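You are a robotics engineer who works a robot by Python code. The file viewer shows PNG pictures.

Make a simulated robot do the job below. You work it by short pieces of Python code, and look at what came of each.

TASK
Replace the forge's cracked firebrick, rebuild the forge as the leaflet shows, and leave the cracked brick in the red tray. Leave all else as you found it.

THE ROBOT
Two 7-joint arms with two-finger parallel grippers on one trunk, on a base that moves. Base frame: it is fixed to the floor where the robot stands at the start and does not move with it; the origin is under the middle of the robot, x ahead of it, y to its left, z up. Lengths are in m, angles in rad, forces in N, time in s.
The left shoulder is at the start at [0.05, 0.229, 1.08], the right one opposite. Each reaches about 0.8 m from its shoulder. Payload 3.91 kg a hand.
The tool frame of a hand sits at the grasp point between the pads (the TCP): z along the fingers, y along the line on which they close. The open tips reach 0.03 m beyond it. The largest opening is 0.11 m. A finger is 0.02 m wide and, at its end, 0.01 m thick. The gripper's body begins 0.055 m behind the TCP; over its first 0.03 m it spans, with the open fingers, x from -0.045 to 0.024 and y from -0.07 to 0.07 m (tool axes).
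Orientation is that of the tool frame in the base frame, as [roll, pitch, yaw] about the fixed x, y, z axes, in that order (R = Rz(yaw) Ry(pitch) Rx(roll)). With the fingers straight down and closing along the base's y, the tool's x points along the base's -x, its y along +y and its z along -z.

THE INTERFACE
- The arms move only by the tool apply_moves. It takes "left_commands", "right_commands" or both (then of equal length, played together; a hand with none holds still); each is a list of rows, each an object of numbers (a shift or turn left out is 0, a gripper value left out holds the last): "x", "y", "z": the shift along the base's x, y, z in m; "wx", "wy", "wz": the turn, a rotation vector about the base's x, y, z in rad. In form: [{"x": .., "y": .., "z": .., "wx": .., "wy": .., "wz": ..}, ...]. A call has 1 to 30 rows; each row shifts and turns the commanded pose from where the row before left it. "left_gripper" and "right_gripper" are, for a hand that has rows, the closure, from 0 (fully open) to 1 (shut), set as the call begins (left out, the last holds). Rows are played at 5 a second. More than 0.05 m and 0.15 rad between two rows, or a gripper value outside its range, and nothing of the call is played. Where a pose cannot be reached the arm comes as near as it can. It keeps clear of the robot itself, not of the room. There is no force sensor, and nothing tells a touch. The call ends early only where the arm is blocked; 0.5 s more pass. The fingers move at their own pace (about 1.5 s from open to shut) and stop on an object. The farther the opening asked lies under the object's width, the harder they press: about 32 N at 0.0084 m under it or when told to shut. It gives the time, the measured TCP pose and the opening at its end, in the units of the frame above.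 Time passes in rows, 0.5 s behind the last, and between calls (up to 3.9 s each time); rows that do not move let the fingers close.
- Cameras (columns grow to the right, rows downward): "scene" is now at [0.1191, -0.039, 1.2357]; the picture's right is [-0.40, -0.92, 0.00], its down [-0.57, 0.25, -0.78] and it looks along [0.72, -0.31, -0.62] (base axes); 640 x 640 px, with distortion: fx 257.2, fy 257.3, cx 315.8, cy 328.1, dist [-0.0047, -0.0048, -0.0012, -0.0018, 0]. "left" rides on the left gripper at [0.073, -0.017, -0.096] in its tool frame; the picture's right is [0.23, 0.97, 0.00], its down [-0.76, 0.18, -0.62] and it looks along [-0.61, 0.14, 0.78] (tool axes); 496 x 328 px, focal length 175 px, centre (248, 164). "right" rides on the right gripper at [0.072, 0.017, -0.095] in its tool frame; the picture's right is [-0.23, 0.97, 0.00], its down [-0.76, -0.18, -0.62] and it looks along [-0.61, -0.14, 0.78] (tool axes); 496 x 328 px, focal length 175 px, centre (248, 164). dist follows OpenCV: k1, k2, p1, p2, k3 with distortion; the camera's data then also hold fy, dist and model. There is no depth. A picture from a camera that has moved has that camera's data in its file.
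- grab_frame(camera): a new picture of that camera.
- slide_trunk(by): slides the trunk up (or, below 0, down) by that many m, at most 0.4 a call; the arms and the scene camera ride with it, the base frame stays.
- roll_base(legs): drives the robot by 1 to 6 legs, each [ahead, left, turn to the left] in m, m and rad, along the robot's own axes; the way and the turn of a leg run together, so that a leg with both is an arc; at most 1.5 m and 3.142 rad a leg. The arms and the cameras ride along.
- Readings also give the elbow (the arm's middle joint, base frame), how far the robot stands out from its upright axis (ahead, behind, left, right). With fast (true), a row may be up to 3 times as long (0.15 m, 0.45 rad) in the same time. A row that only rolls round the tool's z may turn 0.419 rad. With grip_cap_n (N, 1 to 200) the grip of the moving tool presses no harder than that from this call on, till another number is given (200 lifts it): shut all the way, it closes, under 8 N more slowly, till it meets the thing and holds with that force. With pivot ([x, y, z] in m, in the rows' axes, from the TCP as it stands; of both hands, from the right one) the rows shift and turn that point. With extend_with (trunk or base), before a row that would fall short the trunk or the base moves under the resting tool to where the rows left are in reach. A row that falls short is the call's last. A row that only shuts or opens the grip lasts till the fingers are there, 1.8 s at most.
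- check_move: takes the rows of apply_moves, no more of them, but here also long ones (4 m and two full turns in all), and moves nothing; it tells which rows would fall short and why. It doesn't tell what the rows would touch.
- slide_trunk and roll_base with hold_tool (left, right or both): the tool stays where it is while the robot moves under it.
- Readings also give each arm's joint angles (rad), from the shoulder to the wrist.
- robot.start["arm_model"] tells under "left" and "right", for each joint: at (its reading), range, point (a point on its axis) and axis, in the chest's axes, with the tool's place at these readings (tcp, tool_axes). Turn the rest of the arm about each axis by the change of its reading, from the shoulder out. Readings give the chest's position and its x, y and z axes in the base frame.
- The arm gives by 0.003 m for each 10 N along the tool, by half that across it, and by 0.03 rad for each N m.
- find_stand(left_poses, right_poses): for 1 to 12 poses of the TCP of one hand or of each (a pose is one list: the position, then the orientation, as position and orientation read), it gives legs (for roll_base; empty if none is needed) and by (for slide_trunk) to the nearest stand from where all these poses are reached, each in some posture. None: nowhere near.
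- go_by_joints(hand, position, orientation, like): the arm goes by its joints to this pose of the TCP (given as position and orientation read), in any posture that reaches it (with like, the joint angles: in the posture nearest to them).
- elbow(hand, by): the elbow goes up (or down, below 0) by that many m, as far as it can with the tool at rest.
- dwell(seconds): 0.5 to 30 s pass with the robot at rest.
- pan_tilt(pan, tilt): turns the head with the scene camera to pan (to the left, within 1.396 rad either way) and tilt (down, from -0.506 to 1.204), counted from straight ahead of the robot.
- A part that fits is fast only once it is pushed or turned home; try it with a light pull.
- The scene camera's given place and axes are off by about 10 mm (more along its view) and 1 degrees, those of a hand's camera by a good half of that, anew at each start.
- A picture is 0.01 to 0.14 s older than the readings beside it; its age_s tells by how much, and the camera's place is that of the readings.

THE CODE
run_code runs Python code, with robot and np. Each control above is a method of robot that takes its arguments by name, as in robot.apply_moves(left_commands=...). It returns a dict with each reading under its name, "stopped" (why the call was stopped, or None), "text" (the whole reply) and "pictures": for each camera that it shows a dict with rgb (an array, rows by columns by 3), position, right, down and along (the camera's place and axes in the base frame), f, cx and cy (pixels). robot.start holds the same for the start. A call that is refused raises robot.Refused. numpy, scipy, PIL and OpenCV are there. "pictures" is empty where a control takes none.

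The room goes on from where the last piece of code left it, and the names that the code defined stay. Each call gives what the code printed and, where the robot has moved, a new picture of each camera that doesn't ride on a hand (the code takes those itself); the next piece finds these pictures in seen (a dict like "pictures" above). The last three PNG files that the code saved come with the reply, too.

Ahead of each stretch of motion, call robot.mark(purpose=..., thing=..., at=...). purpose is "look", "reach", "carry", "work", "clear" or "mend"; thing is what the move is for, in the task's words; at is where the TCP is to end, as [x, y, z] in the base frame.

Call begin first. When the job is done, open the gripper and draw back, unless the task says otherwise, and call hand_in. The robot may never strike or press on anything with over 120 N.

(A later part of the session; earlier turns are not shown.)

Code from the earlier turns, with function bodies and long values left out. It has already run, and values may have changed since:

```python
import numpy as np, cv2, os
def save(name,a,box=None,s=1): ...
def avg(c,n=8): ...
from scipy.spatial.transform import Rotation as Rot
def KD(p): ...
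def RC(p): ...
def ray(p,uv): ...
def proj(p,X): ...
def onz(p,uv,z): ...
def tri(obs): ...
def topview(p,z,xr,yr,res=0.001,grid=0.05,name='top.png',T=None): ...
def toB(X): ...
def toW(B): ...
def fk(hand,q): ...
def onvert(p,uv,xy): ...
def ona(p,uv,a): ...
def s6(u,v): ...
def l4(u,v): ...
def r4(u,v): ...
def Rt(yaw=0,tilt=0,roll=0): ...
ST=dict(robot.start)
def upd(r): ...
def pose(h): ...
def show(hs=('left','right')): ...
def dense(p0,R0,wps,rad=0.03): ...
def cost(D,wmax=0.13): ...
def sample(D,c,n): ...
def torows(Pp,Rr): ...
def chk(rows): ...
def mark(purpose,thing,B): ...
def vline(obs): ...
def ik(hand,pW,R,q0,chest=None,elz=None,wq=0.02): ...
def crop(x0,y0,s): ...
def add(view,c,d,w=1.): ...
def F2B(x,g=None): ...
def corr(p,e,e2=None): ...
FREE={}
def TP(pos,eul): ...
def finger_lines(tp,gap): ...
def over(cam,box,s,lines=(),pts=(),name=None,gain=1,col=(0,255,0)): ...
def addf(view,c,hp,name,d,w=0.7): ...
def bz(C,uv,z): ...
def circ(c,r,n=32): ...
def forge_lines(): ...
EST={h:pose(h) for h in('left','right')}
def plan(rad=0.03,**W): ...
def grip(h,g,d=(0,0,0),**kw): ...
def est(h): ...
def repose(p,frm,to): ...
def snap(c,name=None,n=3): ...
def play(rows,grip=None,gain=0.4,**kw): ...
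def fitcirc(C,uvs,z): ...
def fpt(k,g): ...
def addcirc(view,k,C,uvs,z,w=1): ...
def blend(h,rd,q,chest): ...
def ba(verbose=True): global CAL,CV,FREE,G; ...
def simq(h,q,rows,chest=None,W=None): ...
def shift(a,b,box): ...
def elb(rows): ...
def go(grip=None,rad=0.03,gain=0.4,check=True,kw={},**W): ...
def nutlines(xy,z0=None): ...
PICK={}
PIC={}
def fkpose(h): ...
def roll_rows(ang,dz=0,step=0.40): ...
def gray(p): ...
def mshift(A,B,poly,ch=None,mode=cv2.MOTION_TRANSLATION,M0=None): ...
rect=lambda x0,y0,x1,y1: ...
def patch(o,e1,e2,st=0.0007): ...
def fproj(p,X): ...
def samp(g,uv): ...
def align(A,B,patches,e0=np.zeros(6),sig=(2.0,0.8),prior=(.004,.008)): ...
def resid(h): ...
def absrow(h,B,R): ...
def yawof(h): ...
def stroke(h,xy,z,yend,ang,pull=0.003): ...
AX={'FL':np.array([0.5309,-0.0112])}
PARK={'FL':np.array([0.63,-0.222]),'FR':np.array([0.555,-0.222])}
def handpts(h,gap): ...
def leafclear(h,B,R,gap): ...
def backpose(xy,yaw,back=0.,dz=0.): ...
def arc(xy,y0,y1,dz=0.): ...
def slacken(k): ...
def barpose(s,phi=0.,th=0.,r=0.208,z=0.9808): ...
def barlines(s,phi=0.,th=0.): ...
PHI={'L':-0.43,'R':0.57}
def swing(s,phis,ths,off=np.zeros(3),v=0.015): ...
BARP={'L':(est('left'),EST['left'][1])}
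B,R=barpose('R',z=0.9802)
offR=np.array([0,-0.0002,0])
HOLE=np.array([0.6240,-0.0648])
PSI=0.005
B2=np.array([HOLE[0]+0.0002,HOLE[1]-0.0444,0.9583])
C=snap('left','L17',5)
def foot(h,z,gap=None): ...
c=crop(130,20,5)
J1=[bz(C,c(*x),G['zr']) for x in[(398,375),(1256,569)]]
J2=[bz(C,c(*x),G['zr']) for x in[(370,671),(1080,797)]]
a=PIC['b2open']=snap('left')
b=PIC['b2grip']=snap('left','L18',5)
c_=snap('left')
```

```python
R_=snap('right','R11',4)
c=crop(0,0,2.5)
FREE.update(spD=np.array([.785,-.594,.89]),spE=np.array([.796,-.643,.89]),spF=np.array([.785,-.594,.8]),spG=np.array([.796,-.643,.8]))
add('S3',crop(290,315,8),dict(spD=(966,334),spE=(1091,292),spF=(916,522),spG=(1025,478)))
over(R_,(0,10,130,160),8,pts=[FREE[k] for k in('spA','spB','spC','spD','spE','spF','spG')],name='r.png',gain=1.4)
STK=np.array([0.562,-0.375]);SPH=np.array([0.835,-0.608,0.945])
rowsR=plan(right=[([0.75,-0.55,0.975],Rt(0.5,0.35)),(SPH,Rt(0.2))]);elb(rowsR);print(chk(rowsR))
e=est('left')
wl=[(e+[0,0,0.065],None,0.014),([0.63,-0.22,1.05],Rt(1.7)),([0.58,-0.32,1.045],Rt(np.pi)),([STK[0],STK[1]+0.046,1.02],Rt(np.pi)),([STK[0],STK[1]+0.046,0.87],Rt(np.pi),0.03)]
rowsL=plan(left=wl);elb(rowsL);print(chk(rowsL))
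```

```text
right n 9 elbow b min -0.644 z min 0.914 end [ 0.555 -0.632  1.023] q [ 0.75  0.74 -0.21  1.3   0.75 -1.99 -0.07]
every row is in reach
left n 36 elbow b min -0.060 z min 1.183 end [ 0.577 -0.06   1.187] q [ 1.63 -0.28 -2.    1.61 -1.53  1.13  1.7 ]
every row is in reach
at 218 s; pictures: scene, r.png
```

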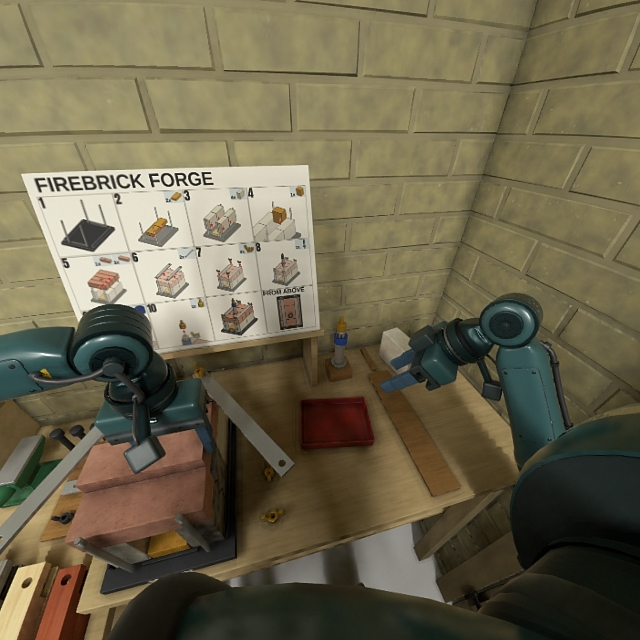

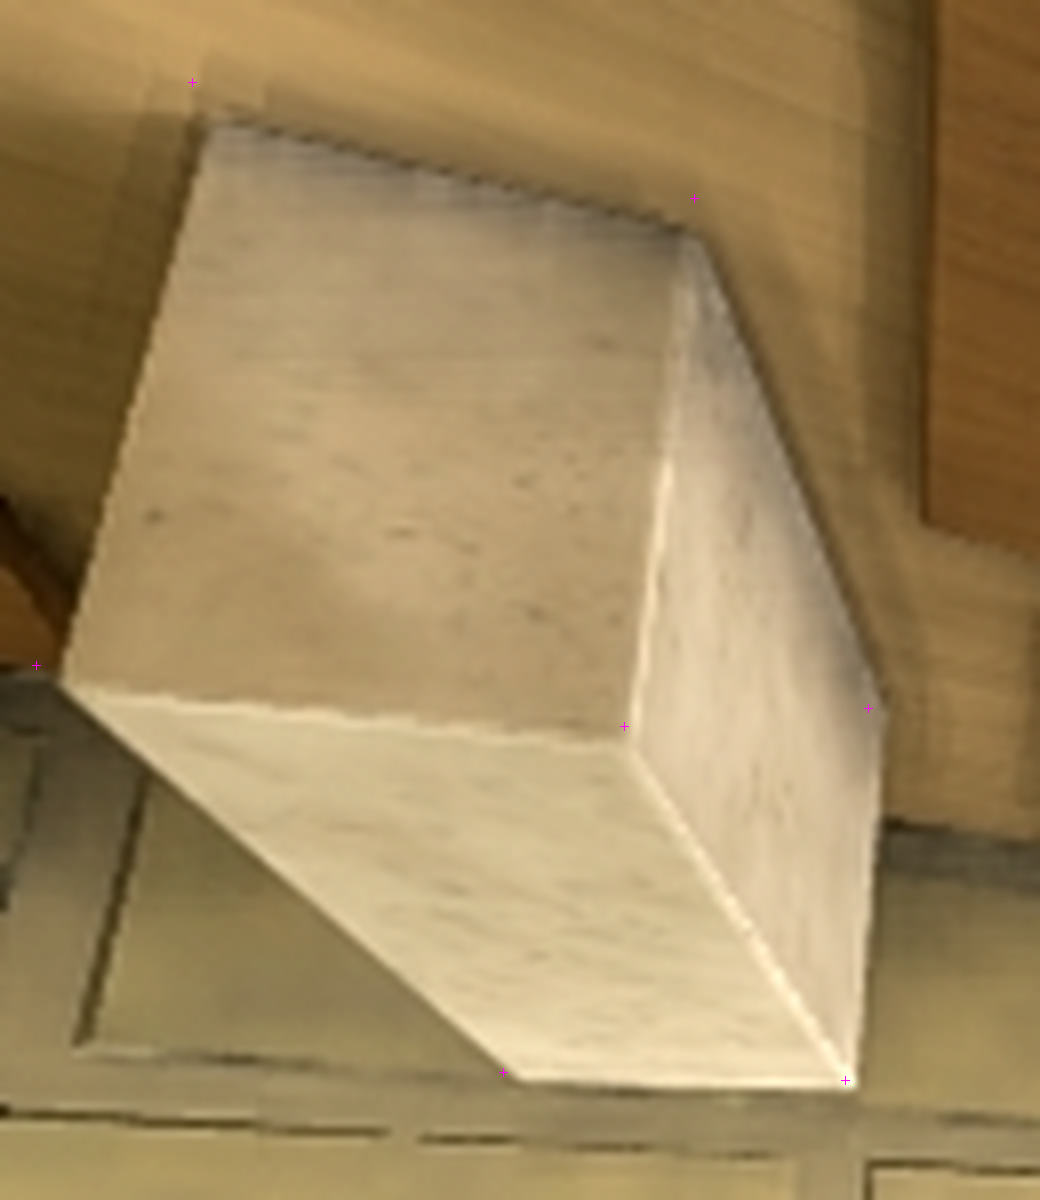

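```python
add('R11',crop(0,10,8),dict(spG=(208,115),spF=(695,230),spE=(60,684),spD=(632,746),spB=(521,1081),spA=(856,1088),spC=(886,715)),0.7)
n=len(rowsL['left']);Z0=dict(x=0.,y=0.,z=0.)
rows=dict(left=rowsL['left'],right=rowsR['right']+[Z0]*(n-len(rowsR['right'])))
mark('carry','roof brick with the burner hole',[STK[0],STK[1]+0.046,0.85])
r=play(rows,grip=dict(right=0.08),gain=0.2);show()
a=snap('left');Rr=snap('right','R12',4)
save('l.png',np.vstack([over(a,(0,0,496,240),2.5,gain=1.2),over(Rr,(0,0,496,240),2.5,gain=1.2)]))
```

```text
left read-est mm [ -2.1 106.8 -30.7] mrad [   -4.    -3. -1664.] | fk-est [ -2.2 107.  -31.4] [   -5.    -3. -1661.] gap 0.0651
  right read-est mm [-104.1   77.8   26.1] mrad [ 188. -374.  367.] | fk-est [-103.6   78.2   25.6] [ 189. -372.  369.] gap 0.0804
!! clock: 220.1
left_position: [0.5964, -0.2158, 1.0185]
left_orientation: [-3.137, -0.001, 2.974]
left_finger_gap: 0.0651
left_joint angles: [1.674, 0.513, -1.585, 1.977, -1.471, 1.564, -1.843]
left_elbow: [0.5463, 0.0834, 1.2075]
right_position: [0.6294, -0.6475, 0.9711]
right_orientation: [3.106, 0.415, -2.749]
right_finger_gap: 0.0804
right_joint angles: [0.171, 0.805, 0.204, 2.079, 1.058, -1.81, -0.077]
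right_elbow: [0.3214, -0.738, 0.9724]
left joints allow a turn about the tool's z of: [1.047, -4.887]
right joints allow a turn about the tool's z of: [3.142, -3.142]
trunk travel left (down, up): [-0.398, 0.105]
robot x, y, heading: [0.2177, -0.2819, -0.002]
stands out: [0.452, 0.295, 0.419, 0.524]
chest position: [0.2164, -0.2817, 1.1783]
chest axes: [[1.0, -0.0007, -0.0001], [0.0007, 1.0, 0.0001], [0.0001, -0.0001, 1.0]]
head pan, tilt: [-0.41, 0.668]
stopped in row 5 (right hand): the arm was blocked; the commanded pose is now the measured one
left B [ 0.6245 -0.1105  1.0185] z [-0.001 -0.005 -1.   ] yaw 0.004 gap 0.0651 elbB [0.524 0.176 1.208] q [1.674, 0.513, -1.585, 1.977, -1.471, 1.564, -1.843]
right B [ 0.7309 -0.5302  0.9711] z [ 0.321  0.246 -0.915] yaw 0.579 gap 0.0804 elbB [ 0.443 -0.672  0.972] q [0.171, 0.805, 0.204, 2.079, 1.058, -1.81, -0.077]
t 220.1 stopped stopped in row 5 (right hand): the arm was blocked; the commanded pose is now the measured one chest [ 0.2614 -0.2405  1.1783]
at 220 s; pictures: scene, l.png
```

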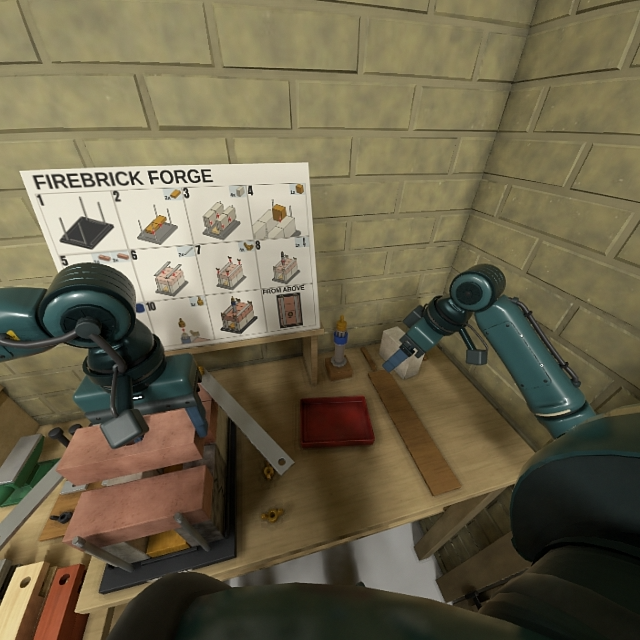

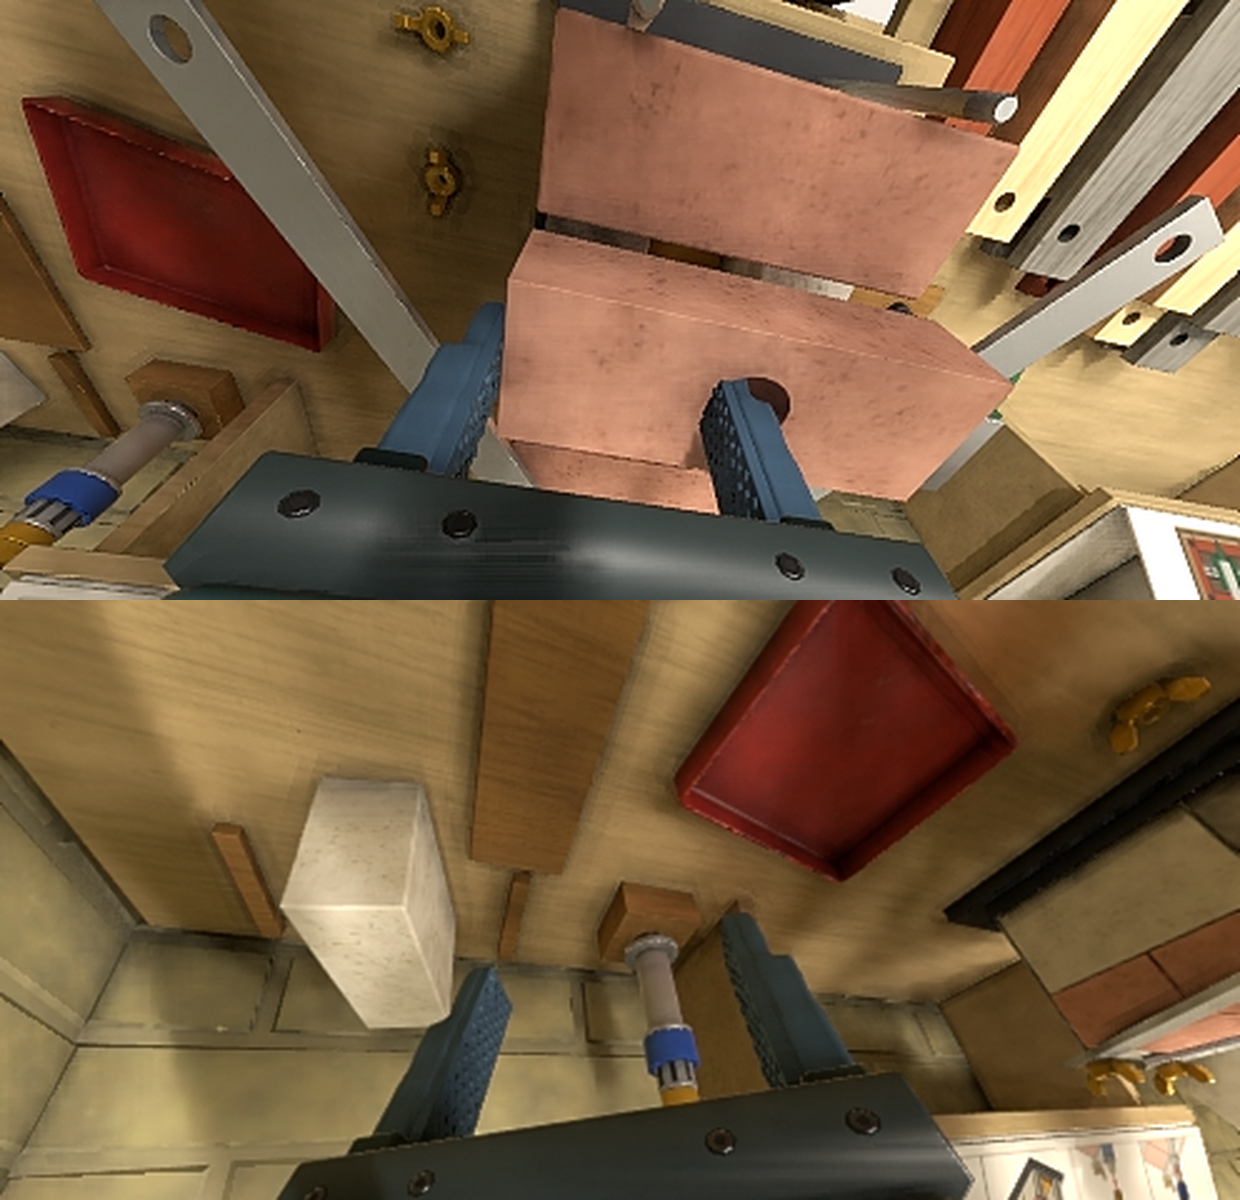

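```python
mark('mend','right elbow off the door frame',est('right'))
r=upd(robot.elbow(hand='right',by=-0.05));show();print(ST['stands out'],ST['chest axes'],ST['robot x, y, heading'])
def reest(h):
    pm,Rm=pose(h);pf,Rf=fkpose(h);EST[h]=(0.4*pm+0.6*pf,Rot.from_rotvec(0.5*(Rf*Rm.inv()).as_rotvec())*Rm)
for h in('left','right'):
    e=est(h);reest(h);print(h,e,est(h))
YS=np.radians(150);STK=np.array([0.575,-0.375]);yv=np.array([-np.sin(YS),np.cos(YS)]);T2=STK-0.046*yv;print(T2)
e=est('left')
wl=[(e+[0,0,0.025],None,0.02),([0.635,-0.22,1.05],Rt(1.4)),([0.61,-0.31,1.045],Rt(YS)),([*T2,1.02],Rt(YS)),([*T2,0.87],Rt(YS),0.03)]
rowsL=plan(left=wl);elb(rowsL);print(chk(rowsL))
# clearance of hand and brick to the swung bar on the way down
def bardist(X,s):
    d=AX['F'+s]-AX['B'+s];ang=np.arctan2(d[1],d[0])+PHI[s];u=np.array([np.cos(ang),np.sin(ang)]);v=np.array([-u[1],u[0]])
    rel=X[:,:2]-AX['B'+s];du=np.maximum(np.abs(rel@u-0.121)-0.134,0);dv=np.maximum(np.abs(rel@v)-0.0122,0);dz=np.maximum(np.abs(X[:,2]-0.952)-0.004,0)
    return np.sqrt(du**2+dv**2+dz**2).min()
def boxpts(c,h,n=7): return np.array(np.meshgrid(*[np.linspace(c[i]-h[i],c[i]+h[i],n) for i in range(3)])).reshape(3,-1).T
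def sweep(h,rows,gap,load=None):
    p,R=EST[h];Pn=handpts(h,gap)
    if load is not None: Pn=np.vstack([Pn,load])
    o=[]
    for w in rows:
        for k in range(4):
            p=p+np.array([w.get(x,0) for x in'xyz'])/4;R=Rot.from_rotvec(np.array([w.get(x,0) for x in('wx','wy','wz')])/4)*R;o.append(toB(p+R.apply(Pn)))
    return np.vstack(o)
LOAD2=boxpts([0,0.046,0.030],[.0285,.079,.021],9)
X=sweep('left',rowsL['left'],0.065,LOAD2);print('bar',bardist(X,'R'),bardist(X,'L'),'a range',X[:,0].min(),X[:,0].max(),'b min',X[:,1].min())
```

```text
left B [ 0.6247 -0.1101  1.0183] z [-0.001 -0.005 -1.   ] yaw 0.004 gap 0.0651 elbB [0.524 0.176 1.208] q [1.674, 0.513, -1.585, 1.977, -1.473, 1.564, -1.843]
right B [ 0.7309 -0.5297  0.971 ] z [ 0.32   0.25  -0.914] yaw 0.582 gap 0.0804 elbB [ 0.456 -0.621  0.932] q [0.237, 0.599, 0.293, 2.079, 0.897, -1.988, -0.206]
t 220.9 stopped None chest [ 0.2615 -0.2401  1.1787]
[0.452, 0.295, 0.419, 0.473] [[1.0, -0.0005, -0.0003], [0.0005, 1.0, -0.0002], [0.0003, 0.0002, 1.0]] [0.2177, -0.2817, -0.002]
left [ 0.6245 -0.1104  1.018 ] [ 0.6247 -0.1101  1.0181]
right [ 0.7312 -0.53    0.9708] [ 0.7312 -0.5295  0.9707]
[ 0.598  -0.3352]
left n 29 elbow b min -0.060 z min 1.179 end [ 0.578 -0.06   1.179] q [ 1.6  -0.28 -1.98  1.48 -1.5   1.16  1.05]
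every row is in reach
bar 0.018390958699806413 0.019393844102542124 a range 0.49705264920015607 0.7143678628458695 b min -0.45766600689897025
at 221 s; pictures: scene
```

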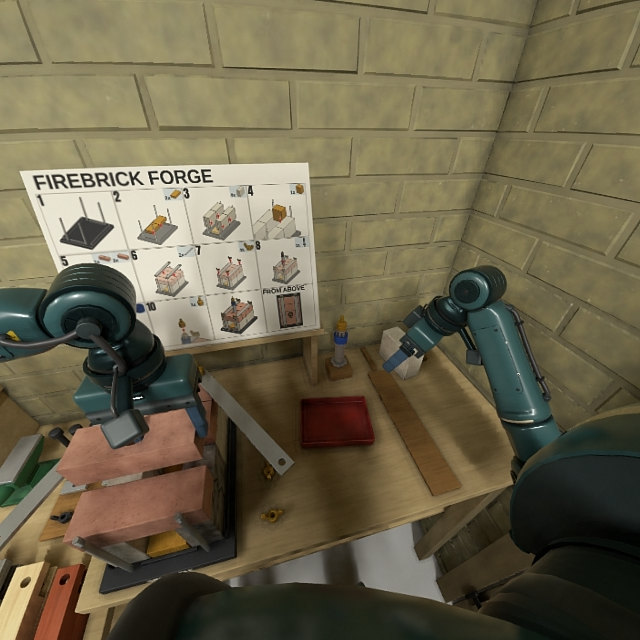

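```python
mark('carry','roof brick with the burner hole',[*T2,0.85])
r=play(rowsL,gain=0.2);show()
a=snap('left');over(a,(0,0,496,240),2.5,name='l.png',gain=1.2);
```

```text
left read-est mm [ 0.1  0.9 -0.8] mrad [ 0.  3. -3.] | fk-est [-0.3  0.3 -0.8] [ 1.  1. -2.] gap 0.0651
left B [ 0.5981 -0.3343  0.8692] z [-0.003  0.    -1.   ] yaw 2.615 gap 0.0651 elbB [ 0.576 -0.058  1.177] q [1.602, -0.283, -1.977, 1.48, -1.497, 1.162, 1.044]
right B [ 0.7311 -0.5301  0.9712] z [ 0.32   0.247 -0.915] yaw 0.581 gap 0.0804 elbB [ 0.459 -0.62   0.933] q [0.244, 0.604, 0.291, 2.08, 0.899, -1.995, -0.201]
t 227.1 stopped None chest [ 0.2619 -0.2404  1.175 ]
at 227 s; pictures: scene, l.png
```

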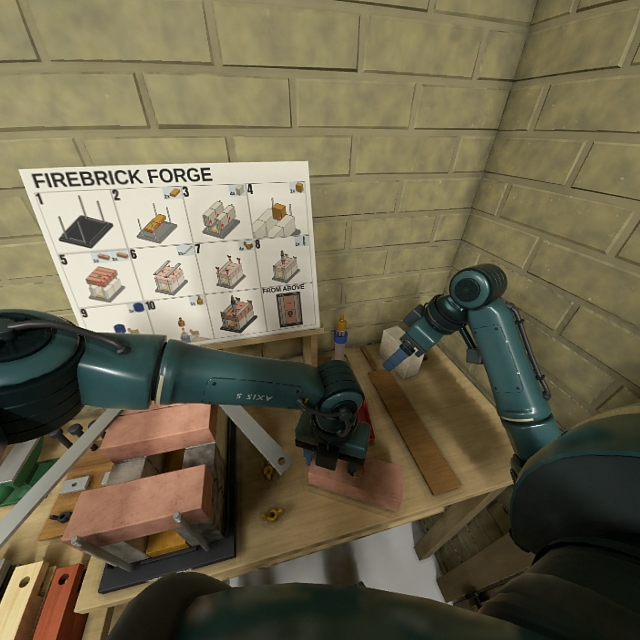

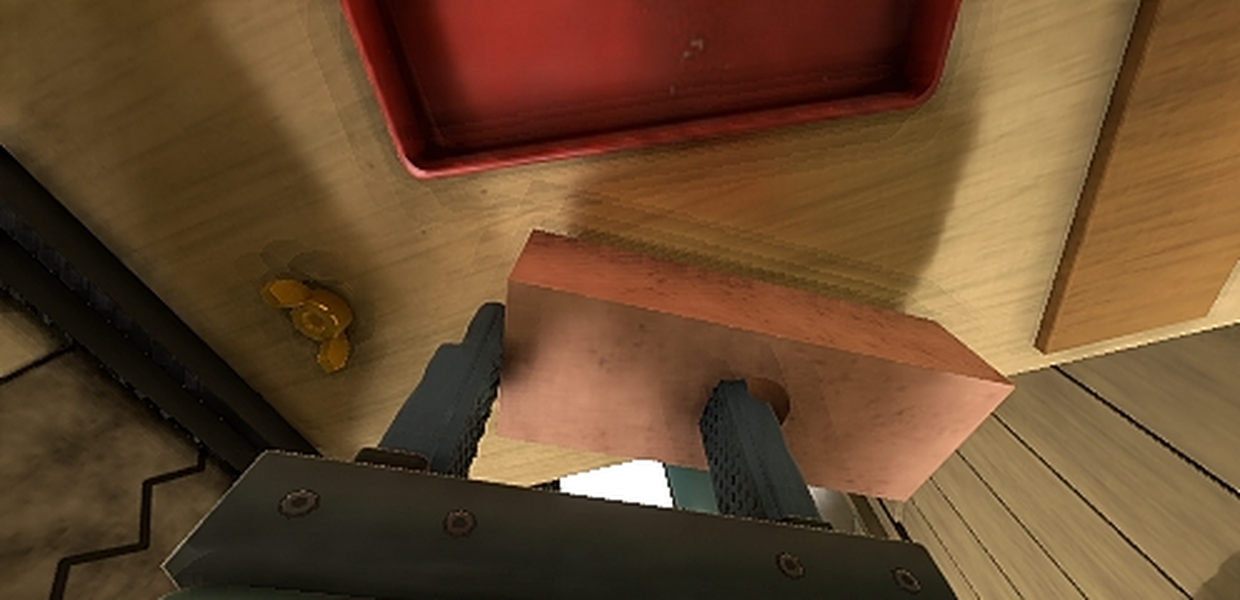

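```python
go(left=[([*T2,0.8482],Rt(YS),0.007)],check=False,gain=0);PIC['b2park']=snap('left',None,4)
mark('clear','roof brick with the burner hole',[*T2,1.03])
grip('left',0.078,gain=0.8);PARK['b2']=(est('left'),EST['left'][1]);PIC['b2parkopen']=snap('left',None,4);print(PARK['b2'][0])
C1=np.array([0.5665,-0.0652]);TL=-0.35
def b1pose(c,yaw,zbot):
    d=np.array([np.cos(yaw),np.sin(yaw)]);return np.array([*(c+0.005*d),zbot+0.0386]),Rt(yaw,TL)
B1,R1=b1pose(C1,np.pi/2+0.007,0.9074)
mark('reach','front roof brick',B1)
wl=[([*T2,0.89],Rt(YS),0.02),([*T2,1.02],Rt(YS)),([0.58,-0.17,1.03],Rt(1.9,-0.2)),(B1+[0,0,0.075],R1),(B1+[0,0,0.042],R1,0.02)]
rows=plan(left=wl);X=sweep('left',rows['left'],0.078);print('bar',bardist(X,'R'),bardist(X,'L'))
go(left=wl);show(['left'])
C=snap('left','L19',4)
def brick(c,yaw,hl,hw,z0,z1):
    R=Rot.from_euler('z',yaw);q=[[hl,hw],[hl,-hw],[-hl,-hw],[-hl,hw],[hl,hw]]
    T=lambda z:R.apply([[x,y,0] for x,y in q])+[c[0],c[1],z]
    return [T(z1),T(z0)]+[[T(z0)[i],T(z1)[i]] for i in range(4)]
over(C,(60,0,440,230),3.3,brick(C1,0.007,0.028,0.079,0.9074,0.9493)[:1]+foot('left',0.9493),name='l.png',gain=1.2);
```

```text
left read-est mm [-1.3  0.6  6.2] mrad [ 0.  3. -3.] | fk-est [-0.1 -0.3  5.4] [ 2.  2. -2.] gap 0.0651
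  left read-est mm [ 0.6 -0.  -1.2] mrad [-1.  2. -3.] | fk-est [-0.3 -0.2  0.1] [-0.  1. -2.] gap 0.0783
[ 0.598  -0.3353  0.8479]
bar 0.018511278135994194 0.08556706555908168
left n 17 elbow b min -0.062 z min 1.171 end [0.419 0.266 1.191] q [ 1.65  0.97 -1.69  2.27 -1.42  1.18 -0.47]
  left read-est mm [-1.4  2.1 -0.7] mrad [-2.  1.  7.] | fk-est [-1.2  0.6 -1.3] [-0. -0.  7.] gap 0.0783
left B [ 0.5651 -0.0581  0.9873] z [ 0.004 -0.345 -0.939] yaw 1.584 gap 0.0783 elbB [0.416 0.267 1.188] q [1.63, 0.972, -1.686, 2.272, -1.433, 1.182, -0.466]
t 233.3 stopped None chest [ 0.2617 -0.2405  1.1787]
at 233 s; pictures: scene, l.png
```

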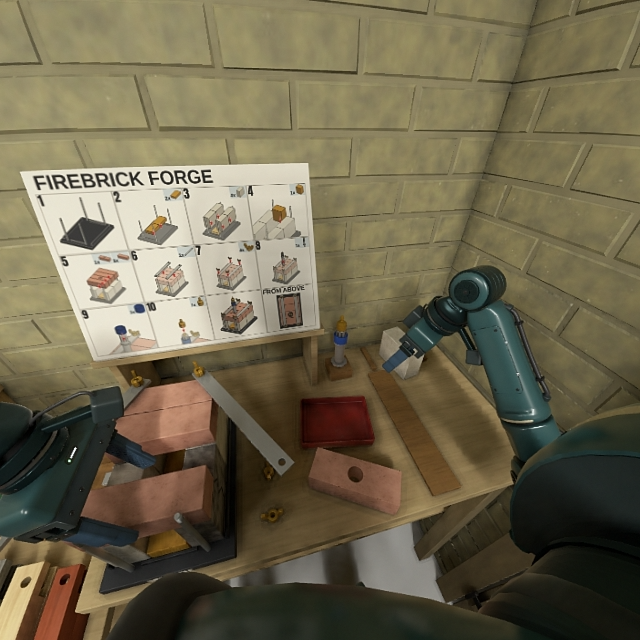

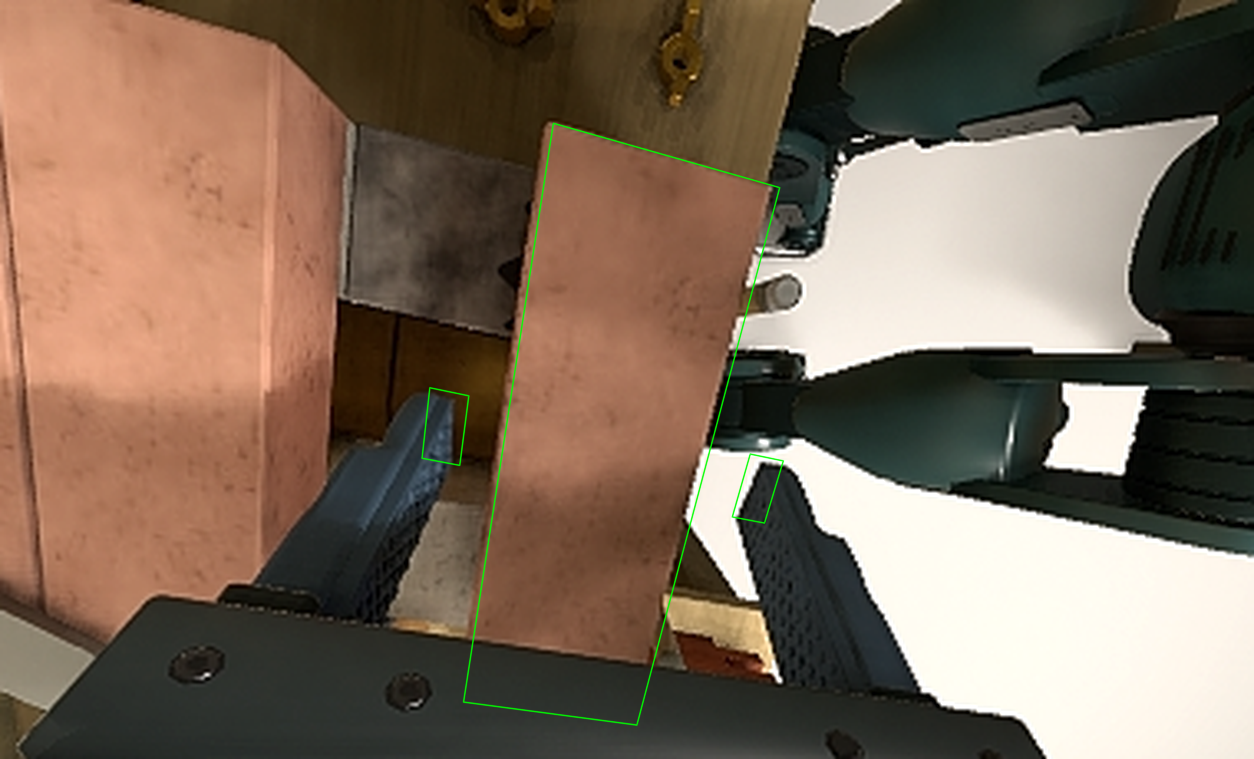

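```python
A_=dict(PIC['b2park']);A_['position']=A_['position']+[0,0,0.0057]
top=bz(A_,(510/2.5,280/2.5),0.8449);print('b2 corner top',top,'bottom',onvert(A_,(534/2.5,231/2.5),toW(top)[:2]))
B1=B1+[0.0003,0,0]
go(left=[(B1,R1,0.012)],check=False,gain=0.4);PIC['b1open']=snap('left')
grip('left',0,gain=0);b=PIC['b1grip']=snap('left','L20',5);PICK['b1']=(est('left'),EST['left'][1]);print(PICK['b1'][0])
mark('carry','front roof brick',b1pose(STK,YS-np.pi/2,0.845)[0])
go(left=[(est('left')+[0.002,0,0.008],None,0.006),(est('left')+[0.006,0,0.075],None,0.02)],check=False,gain=0);c_=PIC['b1up']=snap('left',None,4)
save('l.png',np.vstack([over(x,(60,0,440,220),3,gain=1.3) for x in(b,c_)]))
```

```text
b2 corner top [ 0.6393 -0.3235  0.8449] bottom [ 0.5745 -0.4281  0.8033]
  left read-est mm [-0.4  0.2  0.3] mrad [-1. -2. -0.] | fk-est [-0.8 -0.9 -0.5] [-1. -1.  1.] gap 0.0783
  left read-est mm [0.2 0.5 0.6] mrad [-1. -2. -0.] | fk-est [ 0.1 -0.4 -0. ] [ 1. -2. -0.] gap 0.0567
[ 0.5665 -0.0604  0.9459]
  left read-est mm [-0.5  0.6  0.6] mrad [-1. -2. -0.] | fk-est [-0.2 -0.2 -0.3] [ 2. -2. -2.] gap 0.0567
at 238 s; pictures: scene, l.png
```

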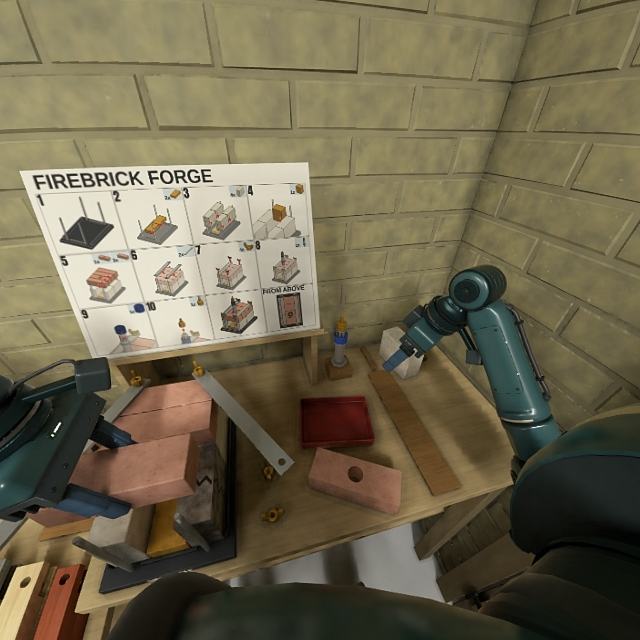

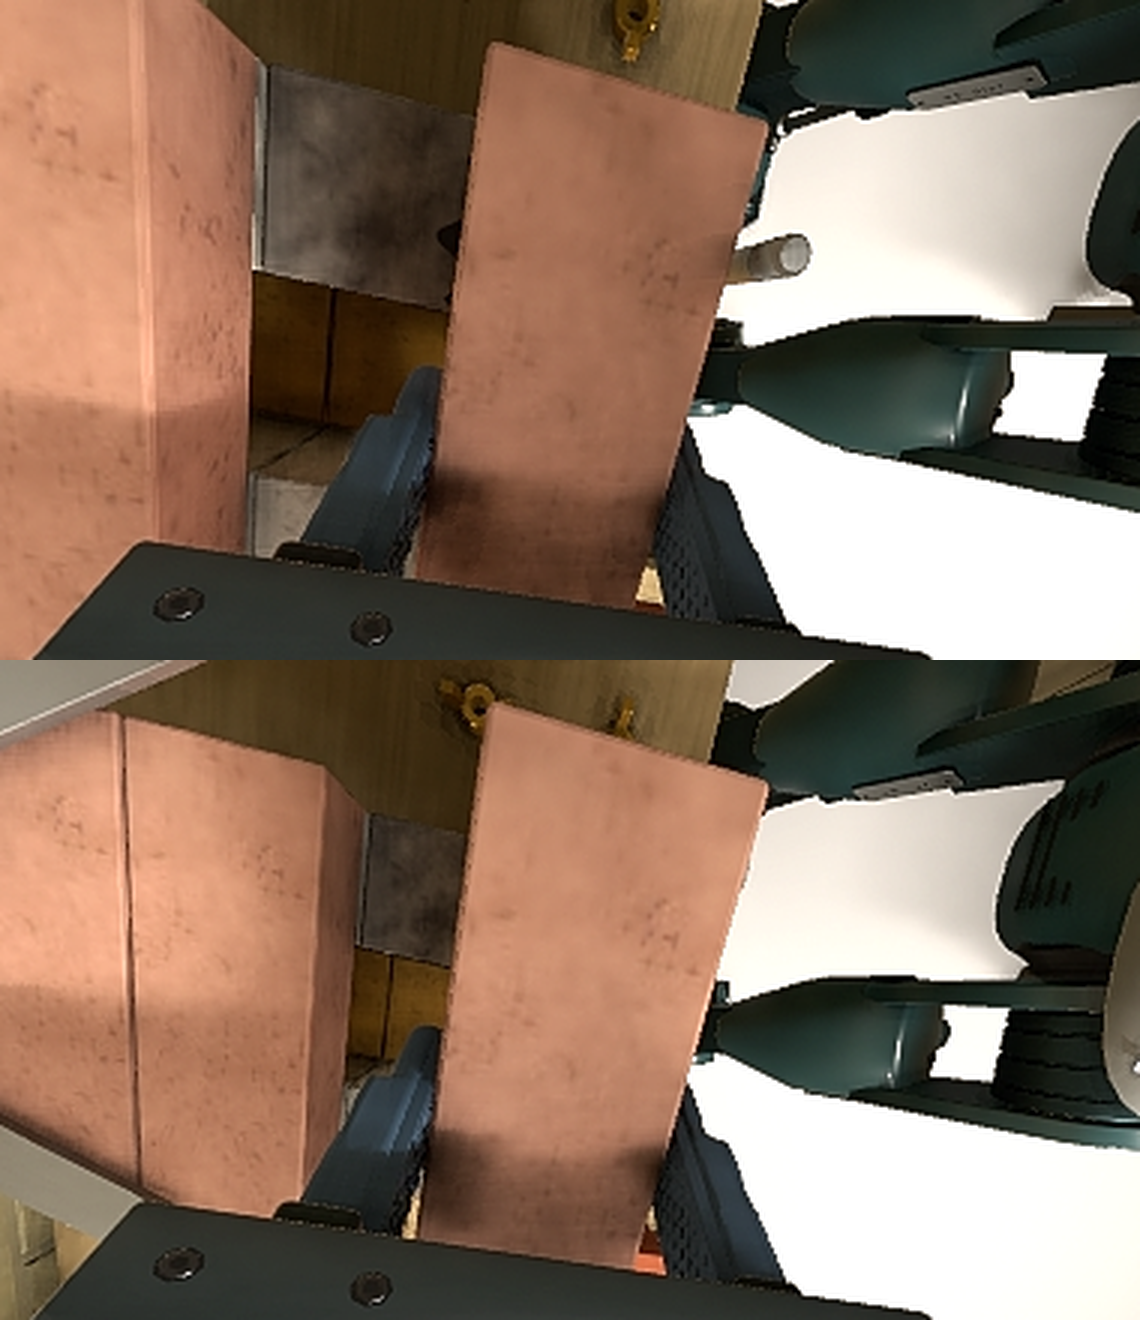

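```python
def loadpts(h,c,yaw,half,n=9):
    X=Rot.from_euler('z',yaw).apply(boxpts([0,0,0],half,n))+c
    return EST[h][1].inv().apply(toW(X)-EST[h][0])
e=est('left');LOAD1=loadpts('left',[e[0],e[1]-0.005,e[2]-0.0175],0.007,[.0285,.079,.021])
for yw,sh in[(1.047,[0,0]),(1.2,[0,-0.003]),(1.25,[0.002,-0.006])]:
    BS,RS=b1pose(STK+sh,yw,0.845)
    wl=[([0.578,-0.2,1.03],Rt(1.45,TL)),(BS+[0,0,0.145],RS),(BS+[0,0,0.012],RS,0.03)]
    rows=plan(left=wl);elb(rows);X=sweep('left',rows['left'],0.075,LOAD1);print(chk(rows),'bar',bardist(X,'R'))
```

```text
left n 14 elbow b min -0.022 z min 1.139 end [ 0.579 -0.022  1.139] q [ 1.45 -0.16 -1.79  1.52 -1.47  1.07 -0.64]
every row is in reach bar 0.030312398736365247
left n 14 elbow b min -0.021 z min 1.144 end [ 0.58  -0.021  1.144] q [ 1.47 -0.15 -1.81  1.56 -1.52  1.02 -0.43]
every row is in reach bar 0.02702276351233517
left n 14 elbow b min -0.023 z min 1.146 end [ 0.58  -0.023  1.146] q [ 1.48 -0.16 -1.82  1.56 -1.54  1.01 -0.37]
every row is in reach bar 0.029084717444694347
at 238 s; pictures: scene
```

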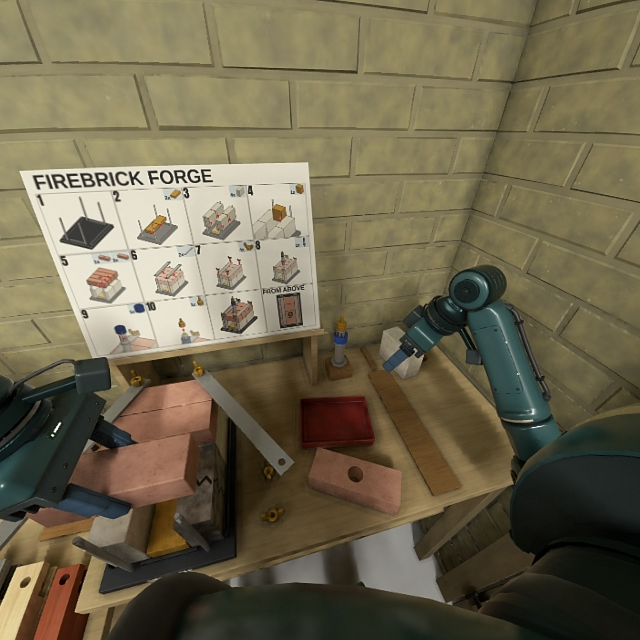

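```python
BS,RS=b1pose(STK,YS-np.pi/2,0.845)
go(left=[([0.578,-0.2,1.03],Rt(1.45,TL)),(BS+[0,0,0.145],RS),(BS+[0,0,0.015],RS,0.03),(BS+[0,0,-0.001],RS,0.007)],gain=0);show(['left'])
a=PIC['b1park']=snap('left',None,4)
save('l.png',np.vstack([over(x,(60,0,440,220),2.5,gain=1.3) for x in(PIC['b1up'],a)]))
```

```text
left n 16 elbow b min -0.024 z min 1.131 end [ 0.578 -0.024  1.131] q [ 1.43 -0.16 -1.81  1.51 -1.49  1.06 -0.64]
  left read-est mm [0.  0.3 1.8] mrad [-2. -1.  2.] | fk-est [ 0.1 -0.7  2.2] [-1. -0.  3.] gap 0.0567
left B [ 0.5775 -0.3703  0.8844] z [-0.17  -0.299 -0.939] yaw 1.049 gap 0.0567 elbB [ 0.578 -0.024  1.134] q [1.445, -0.164, -1.817, 1.511, -1.473, 1.049, -0.639]
t 241.0 stopped None chest [ 0.2615 -0.2399  1.1765]
at 241 s; pictures: scene, l.png
```

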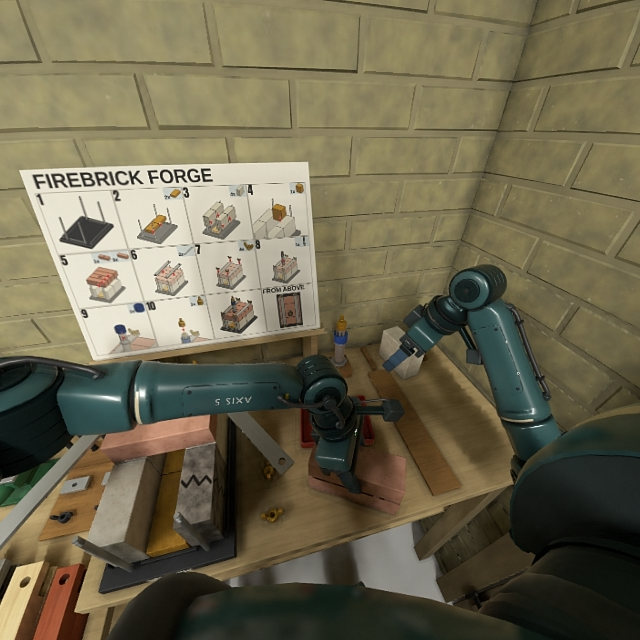

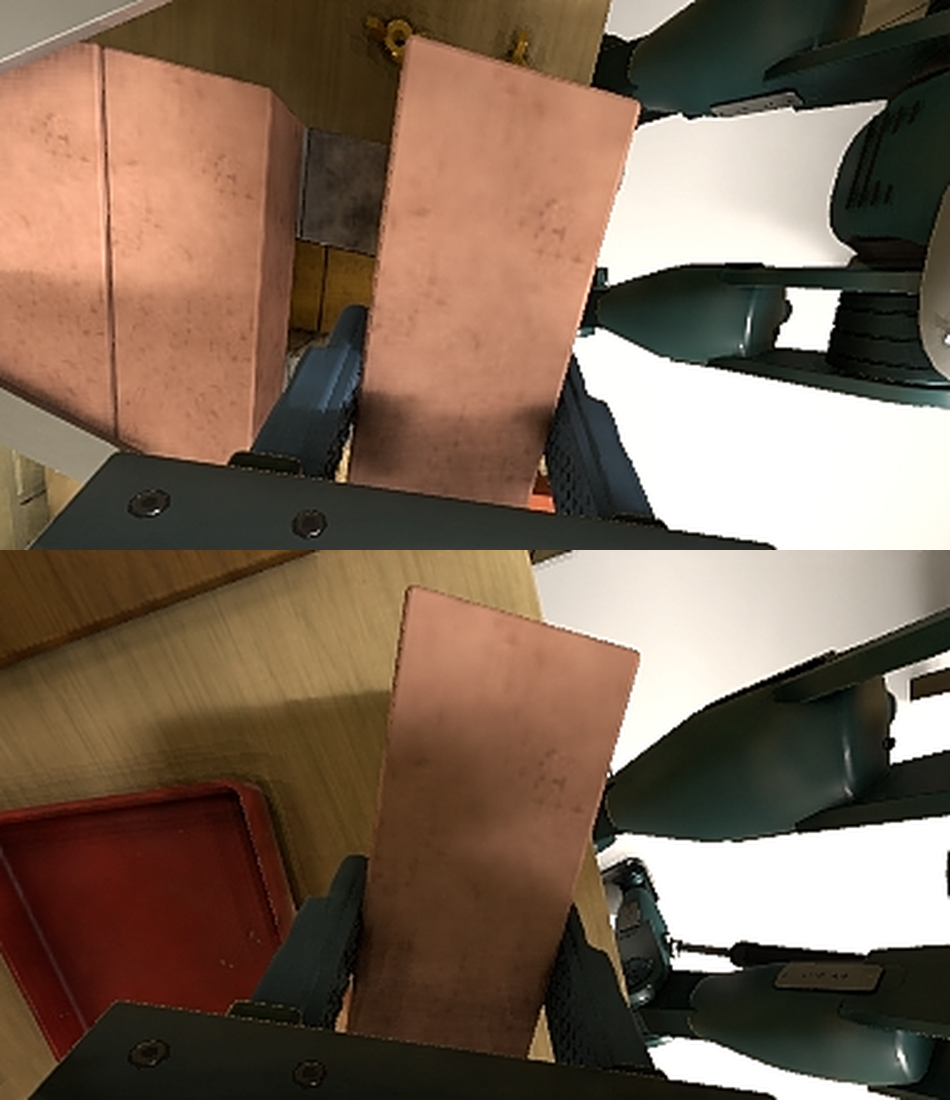

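```python
PARK['b1']=(est('left')+[0,0,0.0018],EST['left'][1])
WAITL=np.array([0.58,0.12,1.03])
mark('clear','front roof brick',WAITL)
grip('left',0.075,(0,0,0.0015),gain=0.5);PIC['b1parkopen']=snap('left',None,4)
go(left=[(BS+[0,0,0.135],RS),([0.58,-0.15,1.04],Rt(0.6,-0.15)),(WAITL,Rt(0))],rad=0.05);show()
S5=snap('scene','S5',5);L21=snap('left','L21',4)
WALL=np.array([0.5955,-0.1192])
over(S5,(60,400,260,600),6,brick(WALL,0.007,0.057,0.025,0.814,0.9074)[:1],name='s.png',gain=1.4)
over(L21,(0,0,230,200),5,brick(WALL,0.007,0.057,0.025,0.814,0.9074)[:1],name='l.png',gain=1.4)
print('room corner',vline([(CV['S0'],(535,10)),(CV['S2'],(538,5))]),vline([(CV['S0'],(497,125)),(CV['S2'],(495,150))]),bz(CV['S3'],crop(290,315,8)(1108,168),0.802),bz(CV['R12'],(137/2.5,325/2.5),0.802))
```

```text
left read-est mm [ 0.1 -0.4 -0.6] mrad [ 1. -2.  3.] | fk-est [-0.5 -1.2 -0.5] [-1. -1.  1.] gap 0.0753
left n 17 elbow b min -0.023 z min 1.142 end [0.338 0.296 1.196] q [ 1.72  1.24 -1.59  2.11 -1.47  1.65 -2.44]
  left read-est mm [-0.7  0.6  0.6] mrad [2. 3. 3.] | fk-est [-0.3  0.3 -1.2] [2. 5. 3.] gap 0.0753
left B [0.5793 0.1206 1.0306] z [-0.003  0.002 -1.   ] yaw 0.003 gap 0.0753 elbB [0.339 0.298 1.195] q [1.691, 1.243, -1.566, 2.107, -1.475, 1.658, -2.443]
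right B [ 0.7312 -0.5295  0.9712] z [ 0.319  0.247 -0.915] yaw 0.580 gap 0.0804 elbB [ 0.455 -0.62   0.938] q [0.237, 0.6, 0.291, 2.079, 0.895, -1.986, -0.204]
t 245.6 stopped None chest [ 0.2615 -0.2406  1.1785]
room corner [ 0.7956 -0.6349  0.    ] [ 0.3795 -0.2463  0.    ] [ 0.9425 -0.7692  0.802 ] [ 0.9435 -0.7702  0.802 ]
at 246 s; pictures: scene, s.png, l.png
```

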